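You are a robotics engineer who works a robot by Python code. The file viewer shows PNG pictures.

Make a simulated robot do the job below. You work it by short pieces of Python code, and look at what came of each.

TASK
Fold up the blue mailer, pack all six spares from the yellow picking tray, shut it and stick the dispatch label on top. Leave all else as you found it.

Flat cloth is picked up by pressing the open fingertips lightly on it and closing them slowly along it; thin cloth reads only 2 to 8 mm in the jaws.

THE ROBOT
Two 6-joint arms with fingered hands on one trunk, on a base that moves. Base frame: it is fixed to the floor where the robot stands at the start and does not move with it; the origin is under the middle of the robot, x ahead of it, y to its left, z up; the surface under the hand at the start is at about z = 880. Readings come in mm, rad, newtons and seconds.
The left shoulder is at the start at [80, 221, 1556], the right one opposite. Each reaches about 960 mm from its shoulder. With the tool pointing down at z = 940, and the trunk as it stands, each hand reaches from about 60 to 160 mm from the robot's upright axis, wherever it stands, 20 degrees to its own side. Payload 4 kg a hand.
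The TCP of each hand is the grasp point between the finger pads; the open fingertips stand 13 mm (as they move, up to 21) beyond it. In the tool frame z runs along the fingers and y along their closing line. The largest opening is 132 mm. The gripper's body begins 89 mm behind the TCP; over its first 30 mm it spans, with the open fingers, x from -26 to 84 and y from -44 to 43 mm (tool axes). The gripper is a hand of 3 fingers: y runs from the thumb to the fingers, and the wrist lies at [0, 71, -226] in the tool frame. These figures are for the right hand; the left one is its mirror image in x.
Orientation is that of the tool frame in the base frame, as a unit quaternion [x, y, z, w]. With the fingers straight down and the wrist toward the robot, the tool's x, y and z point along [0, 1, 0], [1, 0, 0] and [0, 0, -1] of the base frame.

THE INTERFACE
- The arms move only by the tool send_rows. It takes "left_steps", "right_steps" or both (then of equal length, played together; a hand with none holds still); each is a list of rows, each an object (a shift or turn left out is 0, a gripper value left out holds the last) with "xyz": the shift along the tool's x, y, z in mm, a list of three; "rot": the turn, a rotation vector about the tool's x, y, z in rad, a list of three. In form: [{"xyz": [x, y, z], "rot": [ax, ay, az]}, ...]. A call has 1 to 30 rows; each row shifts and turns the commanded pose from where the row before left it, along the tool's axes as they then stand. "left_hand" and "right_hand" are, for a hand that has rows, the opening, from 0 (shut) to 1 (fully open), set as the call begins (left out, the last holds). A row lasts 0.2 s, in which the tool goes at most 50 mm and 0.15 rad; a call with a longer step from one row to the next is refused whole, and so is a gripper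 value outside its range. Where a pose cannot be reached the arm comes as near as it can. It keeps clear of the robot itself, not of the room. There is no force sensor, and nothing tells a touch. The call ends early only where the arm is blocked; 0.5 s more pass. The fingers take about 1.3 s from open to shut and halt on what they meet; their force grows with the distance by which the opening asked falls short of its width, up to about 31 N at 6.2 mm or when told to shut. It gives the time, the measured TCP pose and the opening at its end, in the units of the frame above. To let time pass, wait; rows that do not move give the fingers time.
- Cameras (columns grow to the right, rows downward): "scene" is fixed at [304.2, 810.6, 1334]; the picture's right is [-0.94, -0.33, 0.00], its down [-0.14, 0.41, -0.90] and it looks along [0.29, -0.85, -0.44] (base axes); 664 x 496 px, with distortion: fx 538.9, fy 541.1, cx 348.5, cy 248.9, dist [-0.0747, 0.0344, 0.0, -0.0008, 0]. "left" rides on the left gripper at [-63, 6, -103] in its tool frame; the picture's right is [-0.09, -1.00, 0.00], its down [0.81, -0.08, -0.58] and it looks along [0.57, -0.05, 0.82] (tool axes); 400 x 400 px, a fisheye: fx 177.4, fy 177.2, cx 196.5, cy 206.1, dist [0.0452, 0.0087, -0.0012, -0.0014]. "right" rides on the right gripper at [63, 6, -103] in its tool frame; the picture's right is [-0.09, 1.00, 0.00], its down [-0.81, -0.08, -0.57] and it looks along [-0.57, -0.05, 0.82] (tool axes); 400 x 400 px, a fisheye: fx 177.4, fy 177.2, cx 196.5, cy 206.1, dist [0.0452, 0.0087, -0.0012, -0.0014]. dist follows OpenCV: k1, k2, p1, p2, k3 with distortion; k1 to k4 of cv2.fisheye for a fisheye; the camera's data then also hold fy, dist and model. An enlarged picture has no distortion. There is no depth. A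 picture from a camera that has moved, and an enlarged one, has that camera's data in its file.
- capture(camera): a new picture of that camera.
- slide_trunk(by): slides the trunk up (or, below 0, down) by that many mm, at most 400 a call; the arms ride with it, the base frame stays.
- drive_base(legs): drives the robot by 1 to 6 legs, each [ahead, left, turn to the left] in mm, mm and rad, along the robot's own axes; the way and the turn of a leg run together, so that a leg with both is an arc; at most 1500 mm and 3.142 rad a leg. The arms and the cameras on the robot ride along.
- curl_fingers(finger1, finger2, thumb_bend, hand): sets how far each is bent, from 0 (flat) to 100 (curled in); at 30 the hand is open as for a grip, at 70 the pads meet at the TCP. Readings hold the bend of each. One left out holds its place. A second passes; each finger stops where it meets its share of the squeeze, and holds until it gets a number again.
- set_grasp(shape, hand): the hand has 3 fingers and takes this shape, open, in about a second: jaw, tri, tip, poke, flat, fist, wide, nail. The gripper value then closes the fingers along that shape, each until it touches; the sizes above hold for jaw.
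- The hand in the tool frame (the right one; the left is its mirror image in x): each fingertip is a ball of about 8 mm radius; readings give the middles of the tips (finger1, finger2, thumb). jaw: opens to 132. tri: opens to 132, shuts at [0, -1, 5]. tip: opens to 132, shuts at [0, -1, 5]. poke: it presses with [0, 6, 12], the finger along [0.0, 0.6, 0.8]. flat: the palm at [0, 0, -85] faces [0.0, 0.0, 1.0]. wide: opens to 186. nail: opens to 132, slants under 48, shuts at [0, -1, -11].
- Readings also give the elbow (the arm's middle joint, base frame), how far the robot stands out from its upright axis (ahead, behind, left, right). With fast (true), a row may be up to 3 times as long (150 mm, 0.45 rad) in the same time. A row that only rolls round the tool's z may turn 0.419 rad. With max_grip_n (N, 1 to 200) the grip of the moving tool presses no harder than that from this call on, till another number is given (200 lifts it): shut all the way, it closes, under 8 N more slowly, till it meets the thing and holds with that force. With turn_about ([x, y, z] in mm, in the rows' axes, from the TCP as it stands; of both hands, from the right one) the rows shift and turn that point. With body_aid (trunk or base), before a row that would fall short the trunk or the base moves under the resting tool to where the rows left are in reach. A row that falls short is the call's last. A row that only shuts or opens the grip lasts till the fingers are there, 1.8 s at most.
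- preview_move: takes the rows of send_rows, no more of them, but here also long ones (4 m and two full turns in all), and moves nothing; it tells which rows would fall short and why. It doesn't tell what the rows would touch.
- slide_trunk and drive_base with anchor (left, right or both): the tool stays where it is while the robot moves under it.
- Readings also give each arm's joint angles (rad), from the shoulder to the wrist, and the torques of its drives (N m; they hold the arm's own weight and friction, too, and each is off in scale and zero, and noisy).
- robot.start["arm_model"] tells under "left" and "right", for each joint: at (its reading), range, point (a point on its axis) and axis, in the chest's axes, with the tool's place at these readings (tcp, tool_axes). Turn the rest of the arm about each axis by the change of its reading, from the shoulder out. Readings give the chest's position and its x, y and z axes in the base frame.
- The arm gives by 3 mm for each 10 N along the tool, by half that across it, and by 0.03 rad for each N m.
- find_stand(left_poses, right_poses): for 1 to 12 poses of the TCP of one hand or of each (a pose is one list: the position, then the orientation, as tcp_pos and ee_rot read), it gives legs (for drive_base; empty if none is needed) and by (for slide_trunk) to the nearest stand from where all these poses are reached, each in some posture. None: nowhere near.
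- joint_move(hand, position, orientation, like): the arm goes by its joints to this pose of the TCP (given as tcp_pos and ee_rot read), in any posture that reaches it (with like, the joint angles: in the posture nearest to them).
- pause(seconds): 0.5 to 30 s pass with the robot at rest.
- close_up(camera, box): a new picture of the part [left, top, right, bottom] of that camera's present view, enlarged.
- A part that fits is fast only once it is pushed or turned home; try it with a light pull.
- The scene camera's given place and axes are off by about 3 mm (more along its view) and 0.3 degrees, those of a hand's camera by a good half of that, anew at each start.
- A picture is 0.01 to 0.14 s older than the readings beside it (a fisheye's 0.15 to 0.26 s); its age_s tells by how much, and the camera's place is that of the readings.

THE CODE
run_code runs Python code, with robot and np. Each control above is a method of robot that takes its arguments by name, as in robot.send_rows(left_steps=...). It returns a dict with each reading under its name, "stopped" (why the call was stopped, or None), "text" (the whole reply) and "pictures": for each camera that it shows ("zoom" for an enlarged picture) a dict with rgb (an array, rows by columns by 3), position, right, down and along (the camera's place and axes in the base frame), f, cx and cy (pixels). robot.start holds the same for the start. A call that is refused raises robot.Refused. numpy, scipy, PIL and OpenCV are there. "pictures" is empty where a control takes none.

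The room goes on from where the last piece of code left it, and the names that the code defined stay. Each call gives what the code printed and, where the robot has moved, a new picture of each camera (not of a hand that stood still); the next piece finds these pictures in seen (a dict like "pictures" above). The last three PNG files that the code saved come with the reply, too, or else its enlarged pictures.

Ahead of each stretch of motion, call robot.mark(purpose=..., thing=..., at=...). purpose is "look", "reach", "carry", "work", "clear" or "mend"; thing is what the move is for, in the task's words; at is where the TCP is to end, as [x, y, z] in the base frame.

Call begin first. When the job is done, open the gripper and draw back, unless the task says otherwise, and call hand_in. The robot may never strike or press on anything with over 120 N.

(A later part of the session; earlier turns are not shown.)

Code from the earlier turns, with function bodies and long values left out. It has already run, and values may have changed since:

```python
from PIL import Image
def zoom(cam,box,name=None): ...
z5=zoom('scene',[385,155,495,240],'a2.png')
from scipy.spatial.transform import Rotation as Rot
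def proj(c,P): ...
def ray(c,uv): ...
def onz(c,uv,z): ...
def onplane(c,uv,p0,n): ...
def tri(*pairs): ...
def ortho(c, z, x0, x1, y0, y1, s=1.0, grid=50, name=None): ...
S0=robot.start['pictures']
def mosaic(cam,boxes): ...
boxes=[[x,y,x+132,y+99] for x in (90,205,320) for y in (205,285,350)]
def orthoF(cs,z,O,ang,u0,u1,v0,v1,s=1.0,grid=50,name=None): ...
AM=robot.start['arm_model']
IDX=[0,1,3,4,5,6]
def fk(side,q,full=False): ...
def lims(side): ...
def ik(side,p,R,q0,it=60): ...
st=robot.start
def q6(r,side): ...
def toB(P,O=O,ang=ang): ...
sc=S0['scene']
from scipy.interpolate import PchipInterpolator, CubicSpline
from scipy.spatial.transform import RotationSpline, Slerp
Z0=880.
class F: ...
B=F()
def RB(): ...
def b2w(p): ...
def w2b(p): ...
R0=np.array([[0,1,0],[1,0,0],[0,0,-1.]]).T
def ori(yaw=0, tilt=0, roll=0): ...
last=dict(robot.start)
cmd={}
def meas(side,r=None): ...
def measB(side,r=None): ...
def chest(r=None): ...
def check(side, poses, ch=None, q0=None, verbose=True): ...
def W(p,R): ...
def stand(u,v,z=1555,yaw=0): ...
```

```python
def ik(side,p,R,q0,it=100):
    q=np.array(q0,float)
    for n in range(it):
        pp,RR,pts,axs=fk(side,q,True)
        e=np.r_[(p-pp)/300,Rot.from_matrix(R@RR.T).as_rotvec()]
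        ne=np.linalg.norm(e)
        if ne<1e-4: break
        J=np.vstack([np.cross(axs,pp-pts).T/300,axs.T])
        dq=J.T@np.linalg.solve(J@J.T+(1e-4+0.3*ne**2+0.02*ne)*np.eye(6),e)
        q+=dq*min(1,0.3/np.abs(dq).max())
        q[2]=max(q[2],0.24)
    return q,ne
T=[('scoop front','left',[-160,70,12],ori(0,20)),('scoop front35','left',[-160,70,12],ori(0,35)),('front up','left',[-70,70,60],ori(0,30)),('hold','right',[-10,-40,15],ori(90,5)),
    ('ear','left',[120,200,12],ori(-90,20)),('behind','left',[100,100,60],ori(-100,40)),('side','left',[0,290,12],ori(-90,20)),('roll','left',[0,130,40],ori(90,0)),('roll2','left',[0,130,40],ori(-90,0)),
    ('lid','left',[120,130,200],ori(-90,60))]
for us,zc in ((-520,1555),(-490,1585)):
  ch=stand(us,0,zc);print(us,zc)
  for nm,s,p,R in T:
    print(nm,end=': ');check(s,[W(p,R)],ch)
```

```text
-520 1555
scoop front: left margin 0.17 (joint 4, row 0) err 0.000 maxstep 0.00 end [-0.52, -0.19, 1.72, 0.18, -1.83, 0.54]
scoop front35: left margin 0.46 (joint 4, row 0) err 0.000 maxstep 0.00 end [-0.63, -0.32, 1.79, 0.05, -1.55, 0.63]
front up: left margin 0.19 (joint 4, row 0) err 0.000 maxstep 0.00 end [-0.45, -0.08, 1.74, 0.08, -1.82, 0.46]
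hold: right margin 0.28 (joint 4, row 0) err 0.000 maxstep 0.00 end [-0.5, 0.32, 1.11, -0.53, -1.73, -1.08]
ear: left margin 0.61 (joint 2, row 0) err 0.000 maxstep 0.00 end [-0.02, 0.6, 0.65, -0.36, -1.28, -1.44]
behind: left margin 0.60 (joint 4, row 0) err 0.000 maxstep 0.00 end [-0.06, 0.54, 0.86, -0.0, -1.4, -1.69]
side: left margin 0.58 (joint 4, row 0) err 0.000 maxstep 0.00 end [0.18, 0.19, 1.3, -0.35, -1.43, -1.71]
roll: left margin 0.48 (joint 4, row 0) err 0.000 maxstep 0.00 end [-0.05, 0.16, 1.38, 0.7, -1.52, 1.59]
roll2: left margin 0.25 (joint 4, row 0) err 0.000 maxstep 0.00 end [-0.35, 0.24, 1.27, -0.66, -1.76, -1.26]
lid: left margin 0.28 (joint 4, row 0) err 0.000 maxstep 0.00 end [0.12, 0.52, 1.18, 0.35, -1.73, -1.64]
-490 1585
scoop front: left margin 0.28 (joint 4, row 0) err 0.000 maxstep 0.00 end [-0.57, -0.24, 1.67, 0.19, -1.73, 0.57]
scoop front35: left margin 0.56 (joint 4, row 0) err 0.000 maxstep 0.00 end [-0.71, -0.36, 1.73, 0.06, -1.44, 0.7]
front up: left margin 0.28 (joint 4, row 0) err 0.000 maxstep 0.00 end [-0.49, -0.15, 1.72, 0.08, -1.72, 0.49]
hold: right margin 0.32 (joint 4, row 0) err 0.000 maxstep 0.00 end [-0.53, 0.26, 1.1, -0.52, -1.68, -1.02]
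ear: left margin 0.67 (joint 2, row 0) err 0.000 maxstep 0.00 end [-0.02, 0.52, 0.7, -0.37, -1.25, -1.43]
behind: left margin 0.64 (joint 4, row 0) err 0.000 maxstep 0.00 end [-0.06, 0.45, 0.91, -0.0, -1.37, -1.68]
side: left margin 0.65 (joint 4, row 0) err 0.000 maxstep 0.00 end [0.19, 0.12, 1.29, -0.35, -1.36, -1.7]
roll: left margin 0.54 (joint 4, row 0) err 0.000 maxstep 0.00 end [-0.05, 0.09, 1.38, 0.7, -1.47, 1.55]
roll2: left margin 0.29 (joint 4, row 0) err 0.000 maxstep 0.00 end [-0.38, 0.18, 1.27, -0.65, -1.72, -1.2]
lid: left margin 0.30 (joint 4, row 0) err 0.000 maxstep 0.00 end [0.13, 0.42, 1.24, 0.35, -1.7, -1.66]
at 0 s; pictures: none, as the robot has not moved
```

```python
def seg_cost(a,b,step,rstep):
    return max(np.linalg.norm(b[0]-a[0])/step,np.linalg.norm(Rot.from_matrix(a[1].T@b[1]).as_rotvec())/rstep,1e-3)
def plan(paths,step=35,rstep=0.11,n=None,linear=False):
    # paths: side -> list of (p,R[,step]) in world frame; equal-length lists are kept in step
    K={}
    for s,w in paths.items():
        pts=[cmd[s]]+[(np.asarray(x[0],float),x[1]) for x in w]
        K[s]=(pts,np.array([seg_cost(pts[i],pts[i+1],w[i][2] if len(w[i])>2 else step,rstep) for i in range(len(w))]))
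    if len(K)==2 and len(K['left'][1])==len(K['right'][1]):
        c=np.maximum(K['left'][1],K['right'][1])
        K={s:(K[s][0],c) for s in K}
    N=n or int(np.ceil(max(c.sum() for _,c in K.values())-1e-6))
    while True:
        out={};ok=True
        for s,(pts,c) in K.items():
            t=np.r_[0,np.cumsum(c)]/c.sum();ts=np.arange(1,N+1)/N
            P=np.array([p for p,_ in pts])
            PP=np.stack([np.interp(ts,t,P[:,k]) for k in range(3)],-1) if linear else PchipInterpolator(t,P)(ts)
            RR=Slerp(t,Rot.from_matrix([R for _,R in pts]))(np.clip(ts,0,t[-1])).as_matrix()
            out[s]=list(zip(PP,RR))
            pr=[pts[0]]+out[s]
            if max(seg_cost(pr[i],pr[i+1],49,0.147) for i in range(N))>1: ok=False
        if ok: return out
        N+=1
def rows(start,poses):
    p,R=start;out=[]
    for p2,R2 in poses:
        out.append({'xyz':[float(x) for x in R.T@(p2-p)],'rot':[float(x) for x in Rot.from_matrix(R.T@R2).as_rotvec()]});p,R=p2,R2
    return out
PICS={}
def upd(r):
    global last
    last={**last,**{k:v for k,v in r.items() if k!='pictures'}}
    PICS.update(r.get('pictures') or {})
    return r
def report(sides=('left','right')):
    for s in sides:
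        p,R=meas(s);e=RB().T@(p-cmd[s][0]);er=np.degrees(RB().T@Rot.from_matrix(R@cmd[s][1].T).as_rotvec())
        print(' ',s,'B',w2b(p),'err',e,'rot',er,'grip',last[s+'_grip_width'],'bend',last[s+'_bend'],'t',last['time'])
def sync(*sides):
    for s in sides or ('left','right'): cmd[s]=meas(s)
def go(left=None,right=None,lh=None,rh=None,step=35,rstep=0.11,n=None,linear=False,frame='B',dry=False,hold=0,**kw):
    paths={}
    for s,w in (('left',left),('right',right)):
        if w is not None:
            paths[s]=[(W(x[0],x[1])+tuple(x[2:])) if frame=='B' else x for x in w]
    P=plan(paths,step,rstep,n,linear)
    for s in P:
        P[s]+= [P[s][-1]]*hold
        check(s,P[s])
    N=len(next(iter(P.values())))
    if dry: print('rows',N);return P
    for a in range(0,N,30):
        args={s+'_steps':rows(cmd[s],P[s][a:a+30]) for s in P}
        if a==0:
            if lh is not None: args['left_hand']=lh
            if rh is not None: args['right_hand']=rh
        r=upd(robot.send_rows(**args,**kw))
        for s in P: cmd[s]=P[s][a:a+30][-1]
        if r['stopped']:
            print('STOPPED',r['stopped']);print(r['text']);break
    print('rows',N);report(P.keys())
    return r
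def mark(purpose,thing,at,frame='B'):
    robot.mark(purpose=purpose,thing=thing,at=[float(x) for x in (b2w(at) if frame=='B' else at)])
def drive_to(u,v,yaw=0,**kw):
    x,y,h=last['robot x, y, heading']
    t=b2w([u,v,0])[:2]-[x,y];ph=B.ang+np.radians(yaw)-h
    d=np.array([[np.cos(h),np.sin(h)],[-np.sin(h),np.cos(h)]])@t
    if abs(ph)>1e-4:
        a=np.sin(ph)/ph;b=(1-np.cos(ph))/ph
        d=np.linalg.solve([[a,-b],[b,a]],d)
    r=upd(robot.drive_base(legs=[[float(d[0]),float(d[1]),float(ph)]],**kw))
    x,y,h=last['robot x, y, heading'];print('robot at',w2b([x,y,0])[:2],np.degrees(h-B.ang),r['stopped'])
    return r
mark('reach','blue mailer',[-10,-40,15])
p0,Rr=cmd['right']
r=go(right=[(p0+[-10,10,110],ori(15,5)),([500,-110,1020],ori(90,5))],frame='W')
r=drive_to(-510,0)
sync();report()
```

```text
right margin -0.30 (joint 4, row 2) err 0.000 maxstep 0.20 end [-0.37, 0.2, 1.65, -0.63, -2.01, -1.43]
rows 16
  right B [ 104.3 -529.5   64.1] err [ 146.5 -259.4  -75.9] rot [ -5.    2.9 -89.9] grip 131.6 bend [30.0, 30.0, 30.0] t 0.7
robot at [-513.   -3.] 0.41554797244160735 None
  left B [128.9 234.8 105.7] err [0. 0. 0.] rot [0. 0. 0.] grip 131.9 bend [30.0, 30.0, 30.0] t 14.0
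  right B [  61.3 -405.5   63.6] err [0. 0. 0.] rot [0. 0. 0.] grip 131.5 bend [30.0, 30.0, 30.0] t 14.0
at 14 s; pictures: scene, right, left
```

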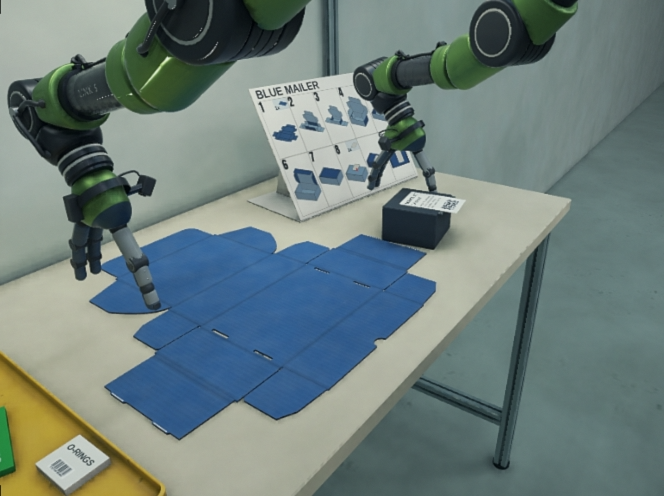

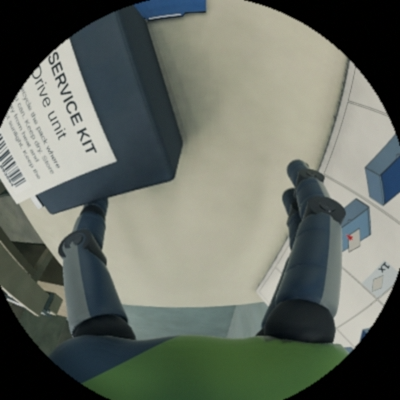

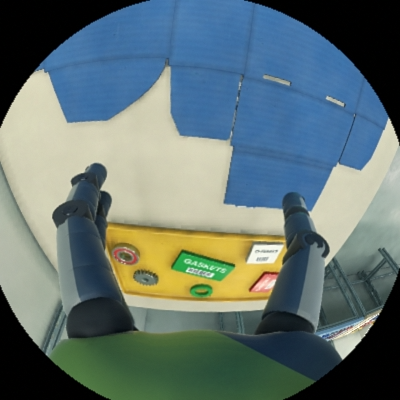

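```python
zd0=z5
zd1=zoom('scene',[365,170,485,260],'a1.png')
print(r['text'])
ZS=mosaic('scene',boxes+[[60,300,192,399],[60,220,192,319]])
sc=seen['scene']
orthoF([sc]+ZS,883,B.O[:2],B.ang,-200,420,-450,400,1.5,name='a2.png')
pv=robot.preview_move(right_steps=[{'xyz':[0,0,-30]}]*3)
print(pv['text'])
```

```text
time: 14.0
left_tcp_pos: [803.6, 328.2, 985.7]
left_ee_rot: [0.798, 0.603, 0.0, -0.001]
left_grip_width: 131.9
left_shape: jaw
left_bend: [30.0, 30.0, 30.0]
left_fingertips: [[-12.2, 73.4, 4.9], [12.0, 73.5, 4.2], [0.4, -74.4, 3.7]]
left_joint angles: [0.028, 0.84, 0.0, 0.482, -0.019, -2.021, -0.03]
left_joint torques: [-1.72, 24.17, -2.56, 6.84, 0.2, -0.46, 0.25]
left_elbow: [557.1, 390.0, 1334.1]
right_tcp_pos: [562.1, -268.7, 943.6]
right_ee_rot: [0.79, 0.613, -0.002, -0.001]
right_grip_width: 131.5
right_shape: jaw
right_bend: [30.0, 30.0, 30.0]
right_fingertips: [[11.7, 74.1, 5.2], [-12.4, 74.3, 4.6], [0.1, -74.9, 3.9]]
right_joint angles: [0.311, 0.651, 0.0, 0.71, -0.241, -2.018, -0.367]
right_joint torques: [-6.21, 14.56, -1.39, 6.95, 3.13, -1.1, -0.4]
right_elbow: [355.1, -102.4, 1276.3]
trunk travel left (down, up): [-808.0, 32.0]
robot x, y, heading: [121.0, 276.5, -0.272]
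stands out: [766.0, 290.0, 291.0, 453.0]
chest position: [127.3, 271.3, 1555.4]
chest axes: [[0.9618, -0.2739, -0.0035], [0.2739, 0.9618, 0.0024], [0.0027, -0.0033, 1.0]]
right hand would fall short: row 1, 2, 3 (row 1: joint 5 at its end (1 is at the shoulder); short by 29.0 mm and 0.0 rad; no clear posture reaches the last pose from here; it does with the base 318.0 mm ahead and 318.0 to the left; with body_aid the robot looks for a place from which the rows are in reach)
right fingertips at the last pose, as now bent (base frame): [[635.0, -272.0, 1030.0], [629.0, -296.0, 1030.0], [488.0, -247.0, 1031.0]]
at 14 s; pictures: scene, a1.png, a2.png
```

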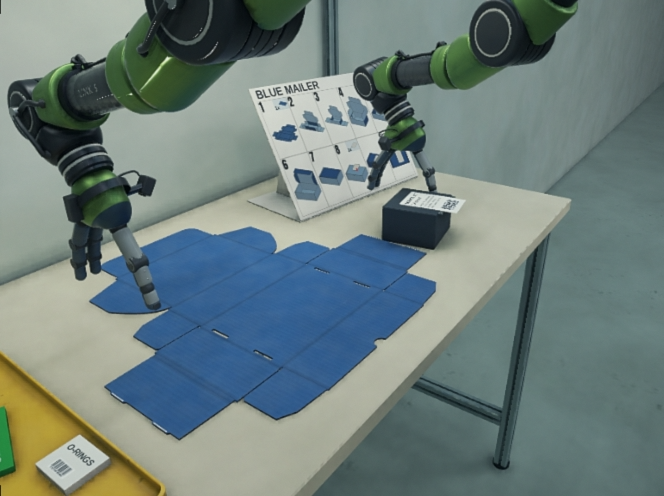

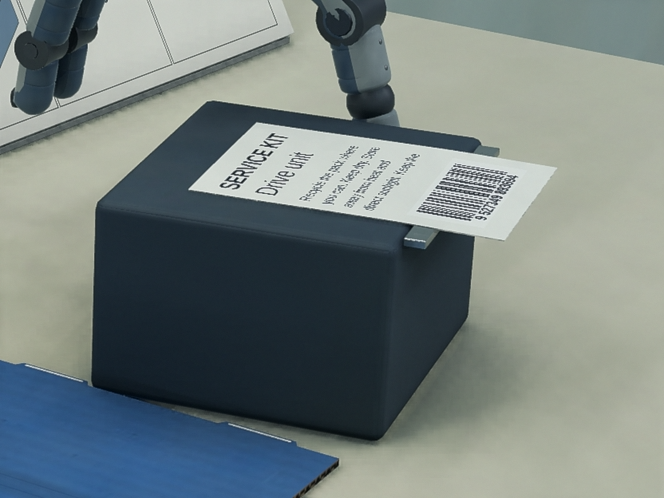

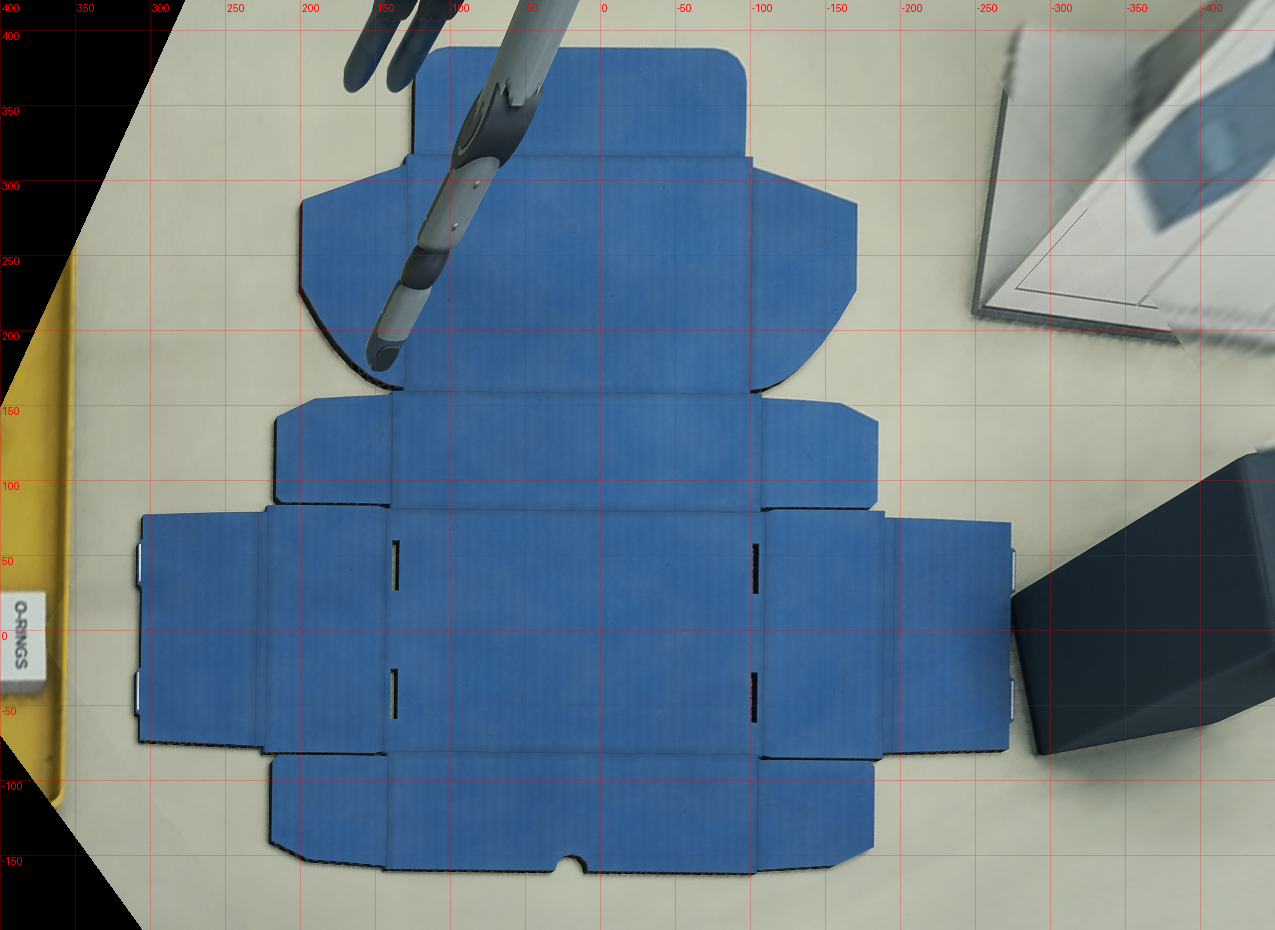

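```python
def height_over(c,uv,P):
    d=ray(c,uv)[0];o=c['position'];t=((P[:2]-o[:2])@d[:2])/(d[:2]@d[:2]);return o+d*t
for nm,c,bot,top in (('old',zd0,[[114,416],[420,440]],[[122,230],[438,245],[443,142],[156,125]]),('new',zd1,[[91,386],[379,442],[469,317]],[[96,206],[396,248],[479,139],[207,100]])):
    Pb=onz(c,bot,880);print(nm,w2b(Pb))
    hs=[height_over(c,top[i],Pb[i])[2] for i in range(len(bot))];print(hs)
    Pt=w2b(onz(c,top,np.mean(hs)));print(Pt,'centre',Pt.mean(0),'ang',np.degrees(np.arctan2(*(Pt[0]-Pt[1]+Pt[3]-Pt[2])[[1,0]])),np.linalg.norm(Pt-np.roll(Pt,1,0),axis=1))
print(w2b(onz(zd0,[[206,210],[532,231],[531,161],[222,142]],950)))
print(w2b(onz(zd1,[[188,190],[505,240],[557,167],[257,123]],950)))
def tips(side):
    p,R=measB(side);return p+np.array(last[side+'_fingertips'])@R.T
print(tips('right'))
z=zoom('scene',[240,70,400,190],'a1.png')
z=zoom('left',[95,215,295,320],'a2.png')
print(w2b(onz(sc,[[249,201],[301,221]],880)))
```

```text
old [[  25.1 -364.8    0. ]
 [ -75.2 -409.     0. ]]
[np.float64(951.6477544447262), np.float64(954.0004352313181)]
[[  23.9 -361.8   72.8]
 [ -73.8 -411.9   72.8]
 [ -27.5 -517.1   72.8]
 [  72.  -472.3   72.8]] centre [  -1.4 -440.8   72.8] ang 25.703915821894665 [120.5 109.8 114.9 109.1]
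new [[  25.6 -279.1    0. ]
 [ -81.8 -297.5    0. ]
 [ -59.7 -416.3    0. ]]
[np.float64(950.3489653171604), np.float64(953.4048486973875), np.float64(952.3025927924263)]
[[  23.5 -275.4   72. ]
 [ -80.9 -301.    72. ]
 [ -57.4 -416.1   72. ]
 [  47.8 -395.7   72. ]] centre [ -16.8 -347.    72. ] ang 12.382995252292332 [122.7 107.5 117.6 107.1]
[[  13.3 -404.5   70. ]
 [ -92.  -451.6   70. ]
 [ -60.8 -523.4   70. ]
 [  45.2 -476.3   70. ]]
[[   7.5 -312.3   70. ]
 [-106.3 -333.8   70. ]
 [ -91.4 -410.5   70. ]
 [  21.8 -388.8   70. ]]
[[ 135.  -391.7   58.1]
 [ 135.9 -415.8   58.7]
 [ -13.6 -407.6   60. ]]
[[ 399.2 -283.7    0. ]
 [ 219.8 -260.7    0. ]]
at 14 s; pictures: a1.png, a2.png
```

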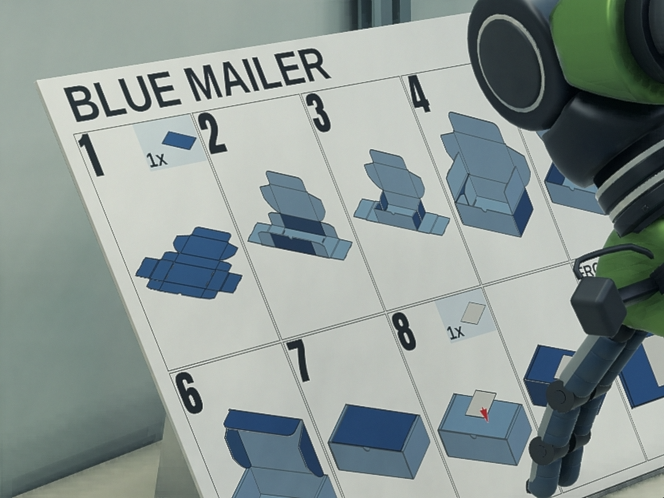

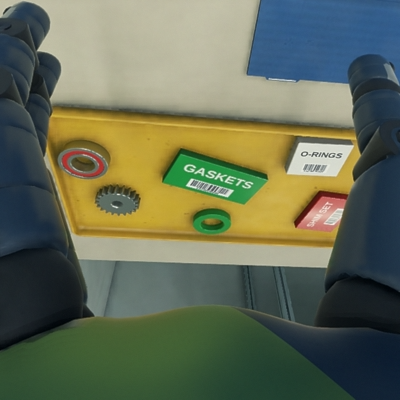

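```python
cR=seen['right'];cL=seen['left'];cS=seen['scene']
def up(c,box,k=4,name='a1.png',grid=10):
    im=Image.fromarray(c['rgb']).crop(box).resize(((box[2]-box[0])*k,(box[3]-box[1])*k),Image.BICUBIC)
    im.save(name);return im
zr=zoom('right',[30,10,230,210],'a1.png')
zl=zoom('left',[200,40,380,220],'a2.png')
zs=zoom('scene',[95,310,295,460],'a3.png')
for z in (zr,zl,zs): print(z['f'],z['cx'],z['cy'],z['along'])
```

```text
163.6 350.6 350.6 [-0.2 -0.5 -0.8]
177.1 20.1 379.5 [ 0.1  0.6 -0.8]
1738.9 836.8 -196.7 [ 0.3 -0.9 -0.4]
at 14 s; pictures: a1.png, a2.png, a3.png
```

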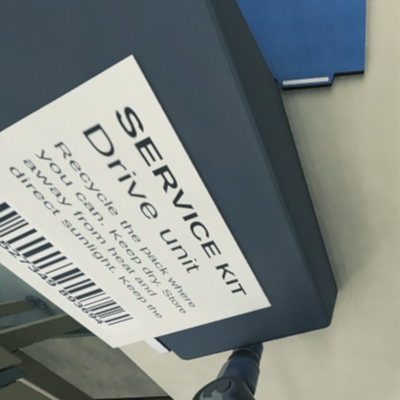

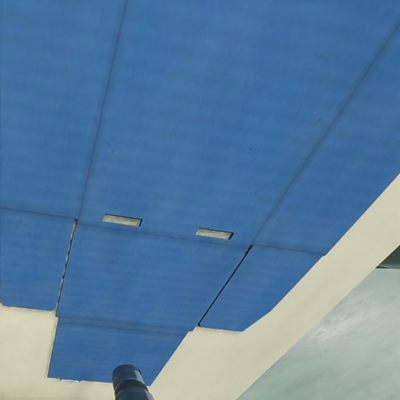

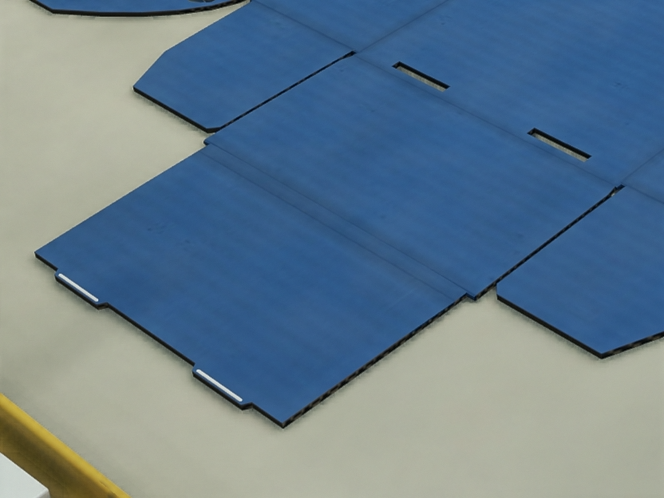

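```python
for nm,a,b in [('label near-left',(zr,[133,54]),(zd1,[188,190])),('label far',(zr,[271,305]),(zd1,[257,123])),
   ('blank corner L back',(zl,[48,377]),(zs,[35,252])),('slot1',(zl,[104,214]),(zs,[399,62])),('slot2',(zl,[234,233]),(zs,[591,155])),('ear root',(zl,[77,220]),(zs,[356,52])),('ear',(zl,[241,331]),(zs,[601,354]))]:
    p,e=tri(a,b);print(nm,w2b(p),e)
print(w2b(onz(zr,[[365,71],[305,82]],883)), w2b(onz(zd1,[[55,372],[339,458]],883)))
print('disp by right cam',w2b(onz(zr,[[330,325],[180,360]],952)),w2b(onz(zr,[[339,290],[281,88]],880)))
```

```text
label near-left [   1.2 -296.2   75.8] [2.6, 2.6]
label far [  15.6 -373.6   74.6] [2.1, 2.1]
blank corner L back [ 81.  305.6   1.8] [2.6, 2.6]
slot1 [ 63.9 133.8  -0.2] [2.2, 2.2]
slot2 [-57.2 135.9   1.6] [1.6, 1.6]
ear root [ 86.2 139.9   0. ] [2.3, 2.3]
ear [-138.4  219.9    1.1] [1.7, 1.7]
[[  77.4 -269.5    3. ]
 [  43.7 -270.8    3. ]] [[  39.5 -276.3    3. ]
 [ -78.9 -272.6    3. ]]
disp by right cam [[  48.8 -387.9   72. ]
 [ -64.3 -408.8   72. ]] [[  50.5 -385.8    0. ]
 [  28.9 -270.5    0. ]]
at 14 s; pictures: none, as the robot has not moved
```

```python
class Short(Exception): pass
def go(left=None,right=None,lh=None,rh=None,step=35,rstep=0.11,n=None,linear=False,frame='B',dry=False,hold=0,tol=12,**kw):
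    paths={}
    for s,w in (('left',left),('right',right)):
        if w is not None:
            paths[s]=[(W(x[0],x[1])+tuple(x[2:])) if frame=='B' else x for x in w]
    P=plan(paths,step,rstep,n,linear)
    for s in P:
        P[s]+= [P[s][-1]]*hold
        check(s,P[s])
    N=len(next(iter(P.values())))
    for a in range(0,N,30):
        args={s+'_steps':rows(cmd[s],P[s][a:a+30]) for s in P}
        pv=robot.preview_move(**args)['text']
        if dry: print('rows',N,pv);return P
        if 'would fall short' in pv: raise Short(pv)
        if a==0:
            if lh is not None: args['left_hand']=lh
            if rh is not None: args['right_hand']=rh
        r=upd(robot.send_rows(**args,**kw))
        for s in P: cmd[s]=P[s][a:a+30][-1]
        off=max(np.linalg.norm(meas(s)[0]-cmd[s][0]) for s in P)
        if r['stopped'] or off>tol:
            report(P.keys());raise Short(str(r['stopped'])+'\n'+r['text'])
    print('rows',N);report(P.keys())
    return r
pr,Rr=measB('right');print(pr)
for yaw in (100.6,-79.4):
    go(right=[(pr+[-3,-12,14],ori(np.sign(yaw)*3,7)),(pr+[-20,-10,55],ori(np.sign(yaw)*15,18)),([0,-360,118],ori(yaw*0.65,12)),([-14,-338,105],ori(yaw,0)),([-14,-338,66],ori(yaw,0),15)],dry=True)
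    check('right',[W([1,-432,66],ori(yaw+13,0))])
```

```text
[  61.3 -405.5   63.6]
right margin -0.05 (joint 4, row 2) err 0.000 maxstep 0.21 end [0.11, 0.07, 1.58, -0.67, -1.45, -1.84]
rows 21 right hand would fall short: row 1, 2, 3, 4 (row 1: joint 5 at its end (1 is at the shoulder); short by 14.0 mm and 0.087 rad; another posture of the arm reaches the last pose; with body_aid the robot looks for a place from which the rows are in reach)
right fingertips at the last pose, as now bent (base frame): [[502.0, -106.0, 942.0], [526.0, -108.0, 942.0], [500.0, -255.0, 944.0]]
right margin 0.78 (joint 5, row 0) err 0.000 maxstep 0.00 end [0.34, 0.12, 1.51, -0.54, -1.17, -2.23]
right margin -0.18 (joint 4, row 7) err 0.000 maxstep 0.20 end [0.4, 0.23, 1.37, 0.62, -1.96, 1.12]
rows 18 right hand would fall short: row 1, 2, 3, 4, 5, 6, 7, 8, 9, 10, 11, 12, 16, 17, 18 (row 1: joint 5 at its end (1 is at the shoulder); short by 12.0 mm and 0.087 rad; another posture of the arm reaches the last pose; with body_aid the robot looks for a place from which the rows are in reach)
right fingertips at the last pose, as now bent (base frame): [[512.0, -255.0, 943.0], [488.0, -253.0, 943.0], [514.0, -106.0, 943.0]]
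right margin -0.05 (joint 4, row 0) err 0.000 maxstep 0.00 end [0.53, 0.44, 1.06, 0.44, -2.06, 0.72]
at 14 s; pictures: scene
```

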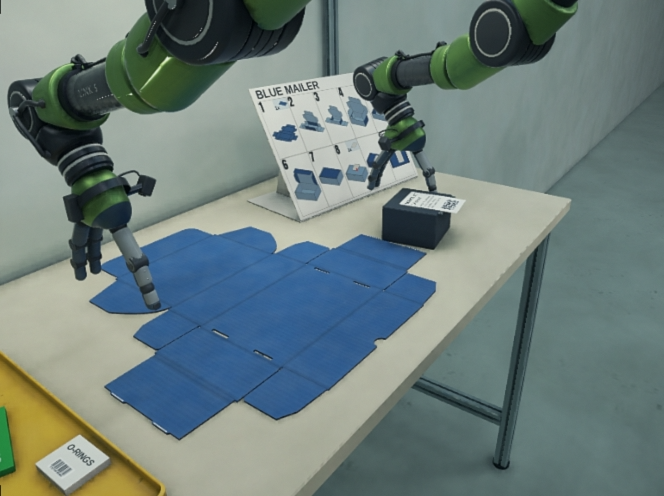

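```python
wp=[(pr+[0,-12,2],ori(1,8)),(pr+[-8,-14,22],ori(8,16)),(pr+[-25,0,58],ori(30,20)),([0,-355,122],ori(70,12)),([-14,-338,105],ori(100.6,0))]
P=go(right=wp,dry=True,rstep=0.14)
ft=np.array(last['right_fingertips'])
for p,R in P['right']: print(w2b(p+ft@R.T).ravel())
```

```text
right margin 0.02 (joint 4, row 3) err 0.000 maxstep 0.23 end [0.11, 0.07, 1.69, -0.67, -1.53, -1.91]
rows 15 every row is in reach
right fingertips at the last pose, as now bent (base frame): [[501.0, -106.0, 981.0], [525.0, -108.0, 981.0], [499.0, -255.0, 983.0]]
[ 135.4 -404.3   69.7  136.  -428.4   70.4  -12.2 -418.6   51.8]
[ 127.8 -400.1   89.9  130.2 -424.    90.5  -15.7 -425.8   56.9]
[ 118.9 -392.7  109.9  124.  -416.2  110.5  -18.6 -433.7   68.2]
[ 108.7 -379.7  127.6  116.8 -402.4  128.2  -21.3 -438.    82.5]
[  97.1 -365.1  140.2  108.  -386.6  140.8  -23.2 -439.5   91.8]
[  84.6 -350.6  141.    98.3 -370.4  141.7  -24.9 -440.5   93.5]
[  70.6 -334.1  139.2   86.8 -352.   140.   -27.  -438.6   95.4]
[  55.4 -317.3  137.3   73.7 -332.9  138.2  -28.4 -434.4   97.4]
[  39.7 -301.5  135.4   59.9 -314.6  136.3  -28.7 -429.5   99.4]
[  24.4 -288.6  133.6   46.2 -298.8  134.4  -27.2 -425.1  101.3]
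[  10.3 -279.7  131.2   33.3 -287.1  131.9  -23.7 -422.6  103.5]
[  -3.  -273.3  125.5   20.7 -277.7  126.4  -19.  -420.5  105.1]
[ -15.9 -268.9  117.8    8.2 -270.3  118.8  -13.6 -417.8  104.7]
[ -28.  -266.8  109.    -4.  -265.2  109.9   -7.4 -414.7  103.2]
[ -39.1 -267.3   99.8  -15.5 -262.7  100.4   -0.3 -411.6  101.1]
at 14 s; pictures: scene
```

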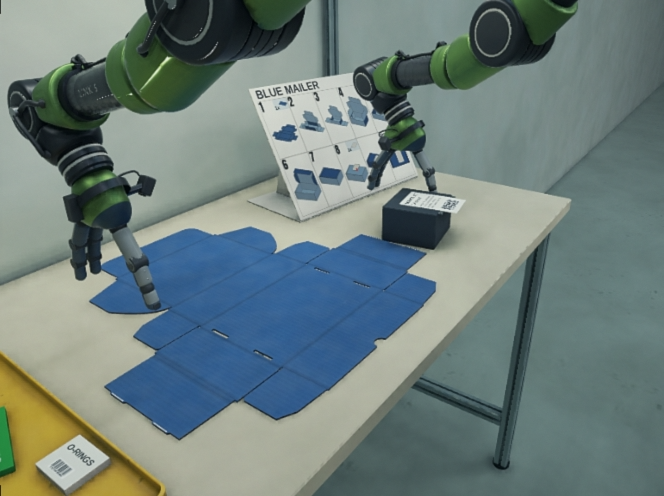

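```python
mark('mend','label dispenser',[-14,-338,66])
r=go(right=wp,rstep=0.14)
print(tips('right'))
cR=r['pictures']['right']
orthoF([cR],880+74,B.O[:2],B.ang,-130,100,-460,-220,3,grid=20,name='a1.png')
```

```text
right margin 0.02 (joint 4, row 3) err 0.000 maxstep 0.23 end [0.11, 0.07, 1.69, -0.67, -1.53, -1.91]
rows 15
  right B [ -15.4 -338.   106.3] err [-1.4 -0.   1.3] rot [-0.2 -0.2  0.1] grip 131.4 bend [30.0, 30.0, 30.0] t 18.3
[[ -40.7 -267.4  100.8]
 [ -17.1 -262.8  101.4]
 [  -1.6 -411.7  102.7]]
Traceback (most recent call last):
  File "code19", line 5, in <module>
    cR=r['pictures']['right']
       ~~~~~~~~~~~~~^^^^^^^^^
KeyError: 'right'
at 18 s; pictures: scene, right
```

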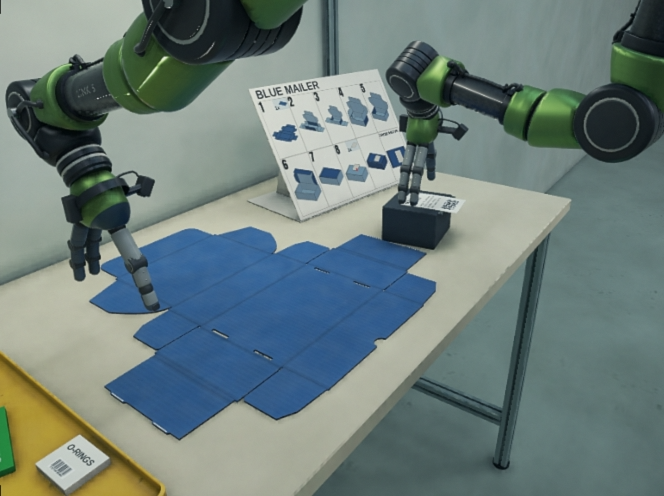

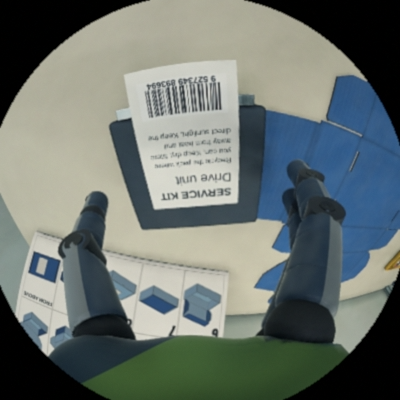

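```python
cR2=seen['right']
orthoF([cR2],880+73,B.O[:2],B.ang,-130,100,-460,-220,3,grid=20,name='a1.png')
for nm,a,b in [('label TL',(zr,[133,54]),(cR2,[239,204])),('label TR',(zr,[271,305]),(cR2,[153,209]))]:
    p,e=tri(a,b);print(nm,w2b(p),e)
```

```text
label TL [   5.1 -296.9   77.6] [0.8, 0.8]
label TR [  18.3 -373.4   76.3] [1.8, 1.8]
at 18 s; pictures: a1.png
```

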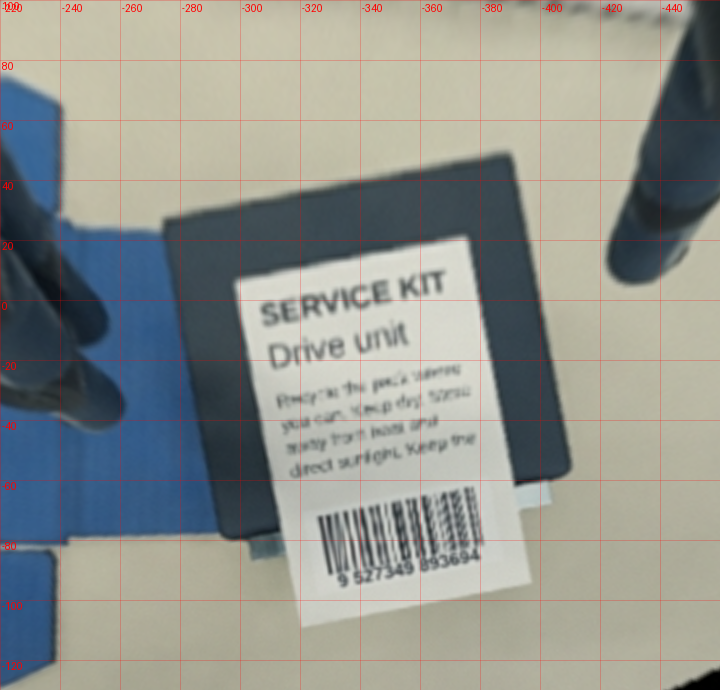

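```python
r=go(right=[([-14,-341,88],ori(100.7,0)),([-14,-341,63],ori(100.7,0),15)],step=20)
r=go(right=[([-14,-341,63],ori(100.7,0))],rh=0.75,max_grip_n=25)
print(tips('right'),last['right_joint torques'])
```

```text
right margin 0.52 (joint 4, row 0) err 0.000 maxstep 0.04 end [0.12, 0.06, 1.57, -0.67, -1.43, -1.85]
rows 3
  right B [ -17.4 -338.4   64. ] err [-3.4  2.6  1. ] rot [-0.2 -0.2  0. ] grip 131.4 bend [30.0, 30.0, 30.0] t 19.4
right margin 0.58 (joint 4, row 0) err 0.000 maxstep 0.00 end [0.12, 0.06, 1.57, -0.67, -1.43, -1.85]
rows 1
  right B [ -15.3 -341.9   63.6] err [-1.3 -0.9  0.6] rot [ 0.2 -0.1 -0.1] grip 117.3 bend [35.0, 35.0, 35.0] t 20.8
[[ -39.  -278.7   58.3]
 [ -16.  -274.6   57.8]
 [  -3.5 -406.2   59.4]] [-2.31, 7.53, -1.97, 9.78, 0.73, -0.22, -0.05]
at 21 s; pictures: scene, right
```

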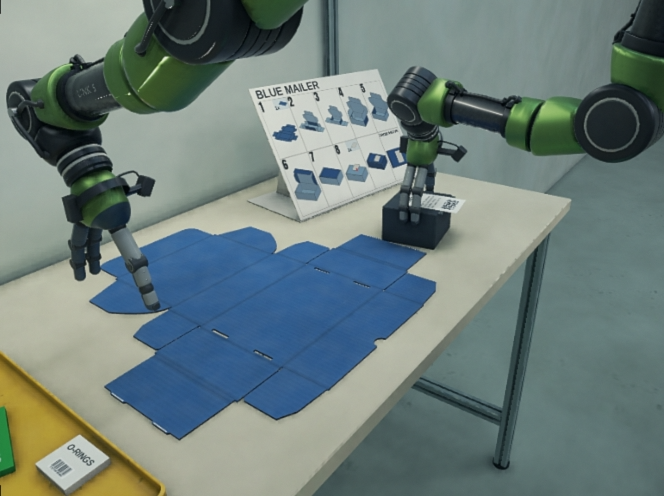

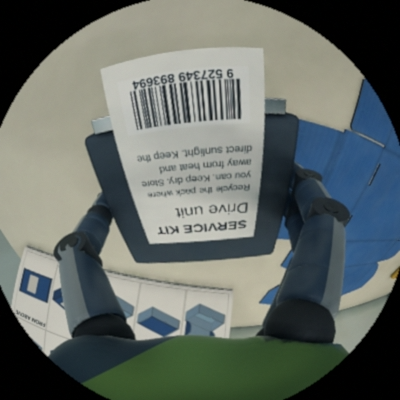

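```python
mark('mend','label dispenser',[1.5,-436,64])
r=go(right=[([1.5,-436,64],ori(114,0))],step=14,hold=1)
print(tips('right'),last['right_joint torques'])
zd2=zoom('scene',[385,155,495,240])
Image.fromarray(np.hstack([zd0['rgb'],zd2['rgb']])).save('a1.png')
```

```text
right margin 0.62 (joint 4, row 0) err 0.000 maxstep 0.06 end [0.36, 0.13, 1.5, -0.53, -1.15, -2.24]
rows 8
  right B [  -2.  -429.9   64.1] err [-3.5  6.1  0.1] rot [0. 0. 0.] grip 116.5 bend [33.0, 33.0, 36.0] t 22.9
[[ -41.8 -371.5   59.5]
 [ -19.8 -361.    58.6]
 [  22.8 -487.2   58.6]] [5.92, 12.7, -1.45, 14.04, -3.11, 0.93, -0.53]
at 23 s; pictures: scene, right, a1.png
```

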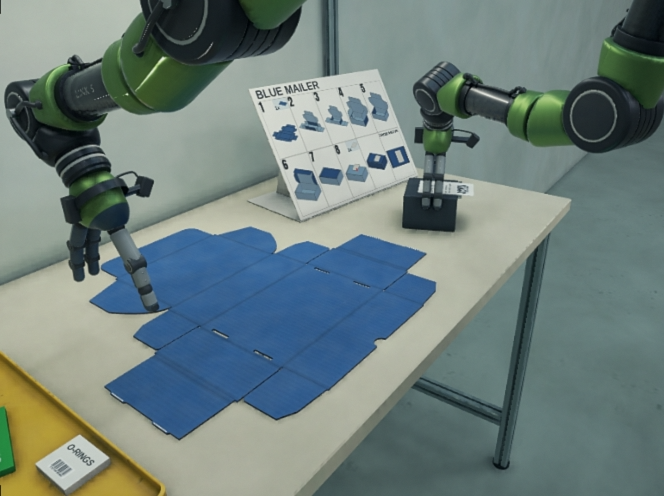

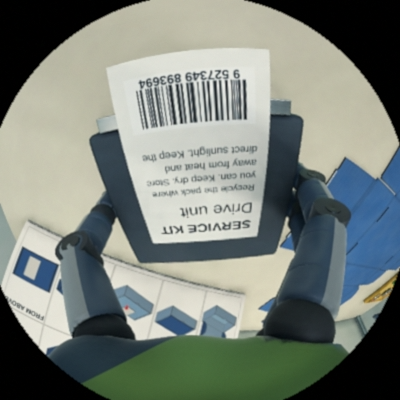

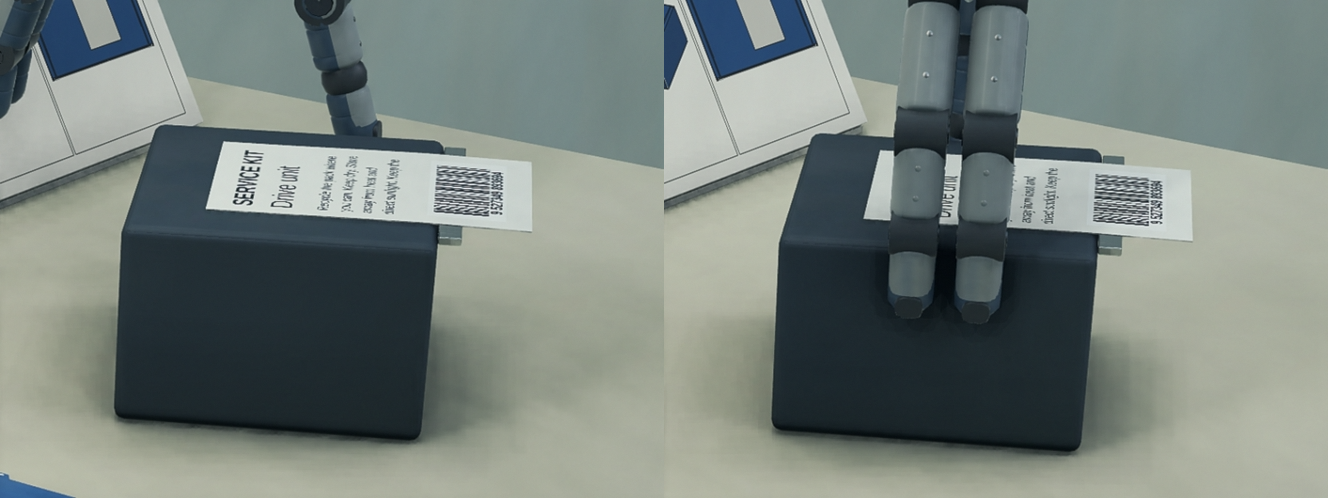

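```python
cL=robot.capture(camera='left')['pictures']['left']
zl2=mosaic('left',[[100,0,260,160],[220,30,380,190],[150,110,310,270]])
orthoF([cL]+zl2,882,B.O[:2],B.ang,-200,330,-50,330,2.5,grid=20,name='a1.png')
zr2=mosaic('right',[[260,40,400,220]])
orthoF([cR2],882,B.O[:2],B.ang,-200,330,-300,100,2.5,grid=20,name='a2.png')
```

```text
at 23 s; pictures: a1.png, a2.png
```

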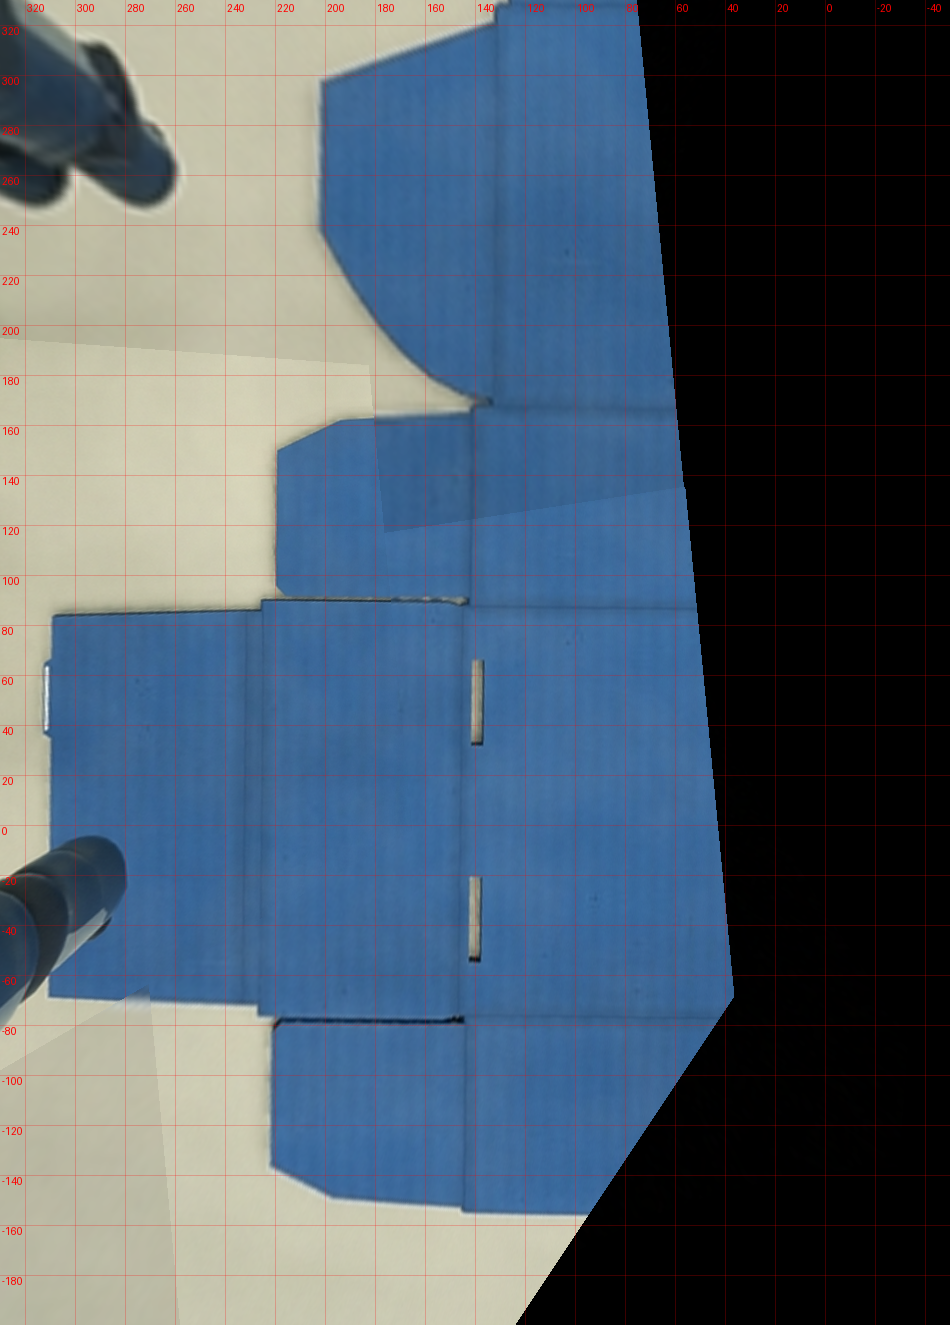

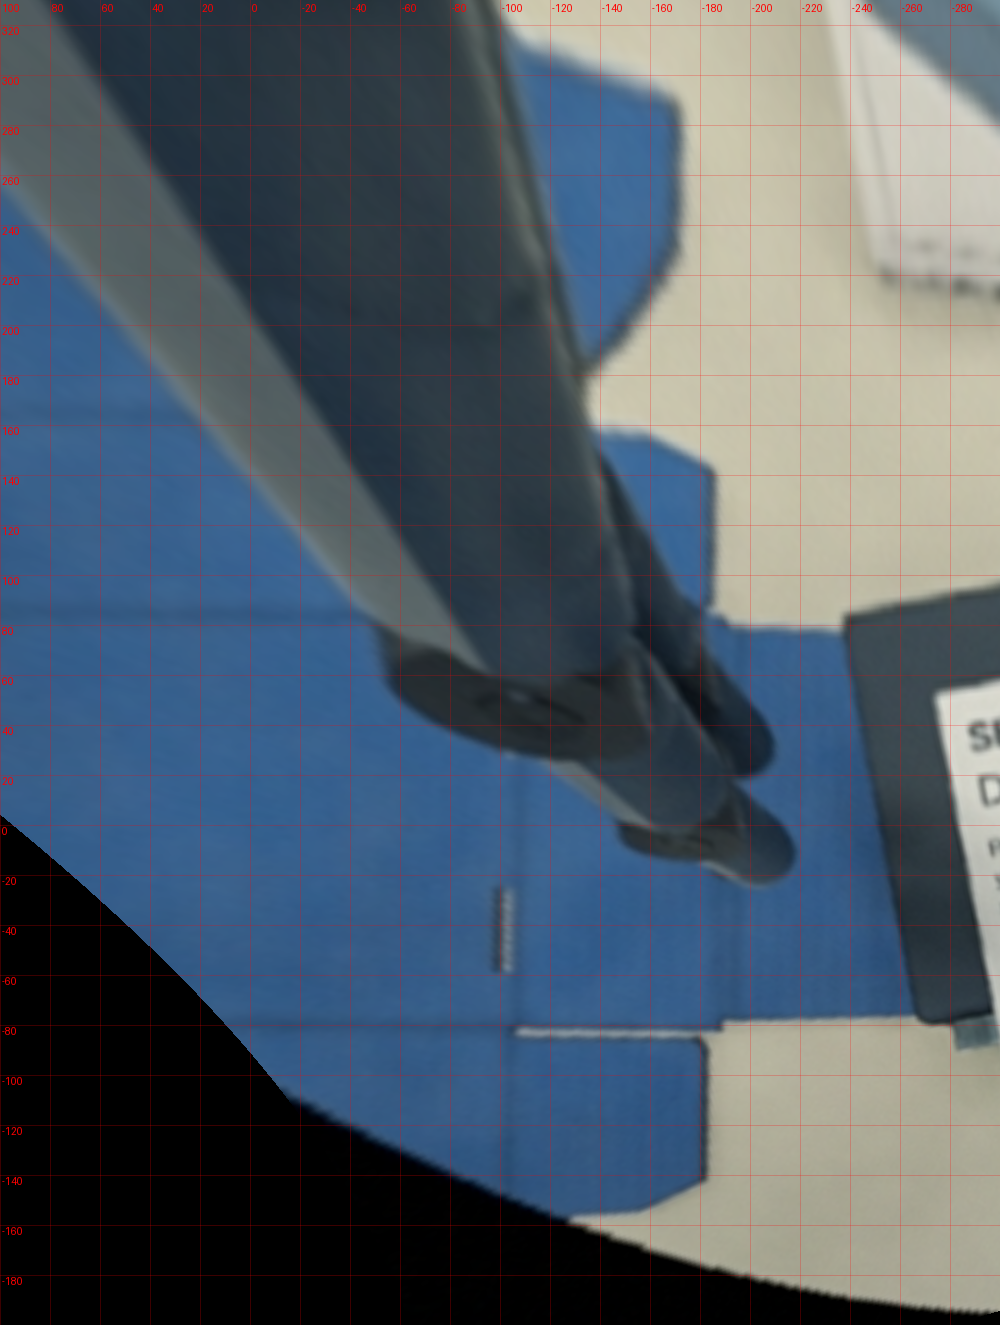

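```python
def reframe(du,dv,dang):
    B.O=b2w([du,dv,0]);B.ang+=np.radians(dang)
DISP_W=b2w([-2,-430,0])
reframe(3.5,19,-0.6)
mark('clear','label dispenser',measB('right')[0]+[0,0,50])
pr,Rr=measB('right')
cmd_b=w2b(cmd['right'][0])
r=go(right=[(pr,Rr)],rh=1.0)
r=go(right=[(pr+[0,3,52],Rr)],step=30)
mark('reach','blue mailer',[-15,-25,11])
upd(robot.set_grasp(shape='nail',hand='left'))
pl,Rl=measB('left');print(pl,last['left_fingertips'])
wl=[(pl+[-10,0,0],ori(0,8)),(pl+[-90,-30,-10],ori(0,22)),([-165,85,50],ori(0,20))]
wr=[(pr+[0,45,60],ori(110,3)),([-10,-200,105],ori(100,8)),([-15,-25,40],ori(90,15))]
P=go(left=wl,right=wr,dry=True,rstep=0.14,step=40)
```

```text
right margin 0.76 (joint 5, row 0) err 0.000 maxstep 0.00 end [0.35, 0.12, 1.51, -0.53, -1.16, -2.24]
rows 1
  right B [  -2.5 -447.7   66.1] err [-1.7  1.3  2. ] rot [ 0.  0. -0.] grip 132.0 bend [30.0, 29.0, 28.0] t 24.3
right margin 0.69 (joint 5, row 1) err 0.000 maxstep 0.07 end [0.34, 0.11, 1.67, -0.51, -1.3, -2.31]
rows 2
  right B [  -3.7 -443.3  117.2] err [-2.9  2.6  1.1] rot [-0.1 -0.1  0. ] grip 131.9 bend [30.0, 29.0, 29.0] t 25.9
[123.8 218.3 105.6] [[-12.2, 73.4, 4.9], [12.0, 73.5, 4.2], [0.4, -74.4, 3.7]]
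left margin -0.09 (joint 4, row 2) err 0.000 maxstep 0.16 end [-0.41, -0.26, 1.89, 0.14, -1.95, 0.43]
right margin 0.20 (joint 4, row 9) err 0.000 maxstep 0.10 end [-0.5, 0.27, 1.27, -0.38, -1.75, -1.09]
rows 13 left hand would fall short: row 1, 2, 3, 4, 5, 6, 7, 8, 9, 10, 11, 12, 13 (row 1: joint 5 at its end (1 is at the shoulder); short by 8.0 mm and 0.122 rad; another posture of the arm reaches the last pose; with body_aid the robot looks for a place from which the rows are in reach)
left fingertips at the last pose, as now bent (base frame): [[553.0, 255.0, 952.0], [560.0, 278.0, 952.0], [422.0, 307.0, 902.0]]
right fingertips at the last pose, as now bent (base frame): [[609.0, 212.0, 935.0], [632.0, 206.0, 935.0], [580.0, 70.0, 897.0]]
at 27 s; pictures: scene, right
```

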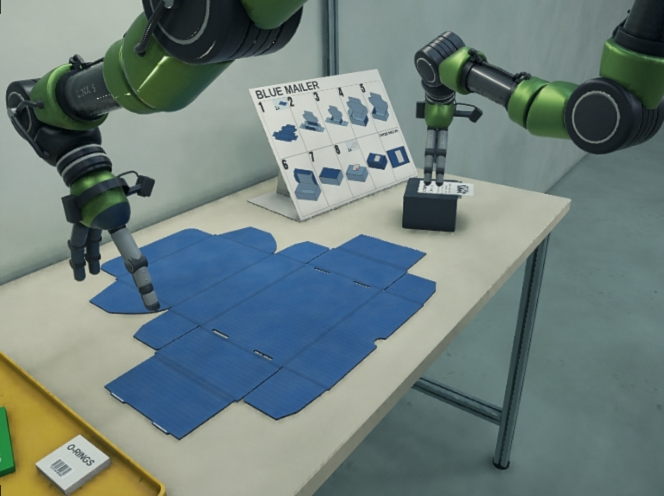

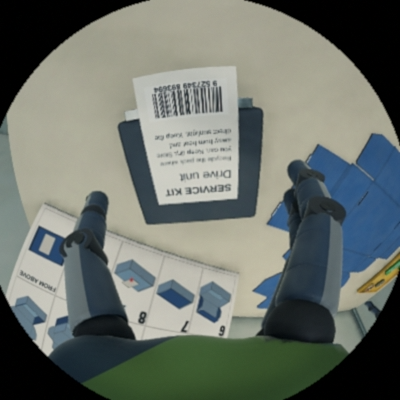

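```python
def jway(side,p,R,k=6,q_from=None):
    # waypoints (B frame) along a joint-space line from the present command to (p,R)
    cp,C=chest();pw,Rw=W(p,R)
    pa,Ra=cmd[side]
    qa,_=ik(side,C.T@(pa-cp),C.T@Ra,q6(last,side))
    qb=qa.copy()
    sl=Slerp([0,1],Rot.from_matrix([Ra,Rw]))
    for t in np.linspace(0.1,1,10): qb,e=ik(side,C.T@(pa+(pw-pa)*t-cp),C.T@sl(t).as_matrix(),qb)
    out=[]
    for t in np.arange(1,k)/k:
        pp,RR=fk(side,qa+(qb-qa)*t);out.append((w2b(C@pp+cp),RB().T@C@RR))
    return out+[(np.array(p,float),R)]
wl=[(pl+[-3,0,-3],ori(0,9)),(pl+[-50,-20,-22],ori(0,24)),(pl+[-160,-80,-42],ori(0,30)),([-150,85,50],ori(0,25))]
wr=[(pr+[0,15,55],ori(113,1)),(pr+[0,90,58],ori(108,4)),([-10,-200,105],ori(100,8)),([-15,-25,40],ori(90,15))]
P=go(left=wl,right=wr,dry=True,rstep=0.14,step=40)
```

```text
left margin -0.04 (joint 4, row 0) err 0.000 maxstep 0.29 end [-0.42, -0.28, 1.9, 0.11, -1.86, 0.43]
right margin 0.20 (joint 4, row 9) err 0.000 maxstep 0.12 end [-0.5, 0.27, 1.27, -0.38, -1.75, -1.09]
rows 12 left hand would fall short: row 1, 2, 3, 4, 5, 6, 7, 8, 9, 10, 11, 12 (row 1: joint 5 at its end (1 is at the shoulder); short by 3.0 mm and 0.122 rad; another posture of the arm reaches the last pose; with body_aid the robot looks for a place from which the rows are in reach)
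left fingertips at the last pose, as now bent (base frame): [[565.0, 251.0, 958.0], [572.0, 274.0, 958.0], [439.0, 301.0, 896.0]]
right fingertips at the last pose, as now bent (base frame): [[609.0, 212.0, 935.0], [633.0, 206.0, 935.0], [580.0, 70.0, 897.0]]
at 27 s; pictures: scene
```

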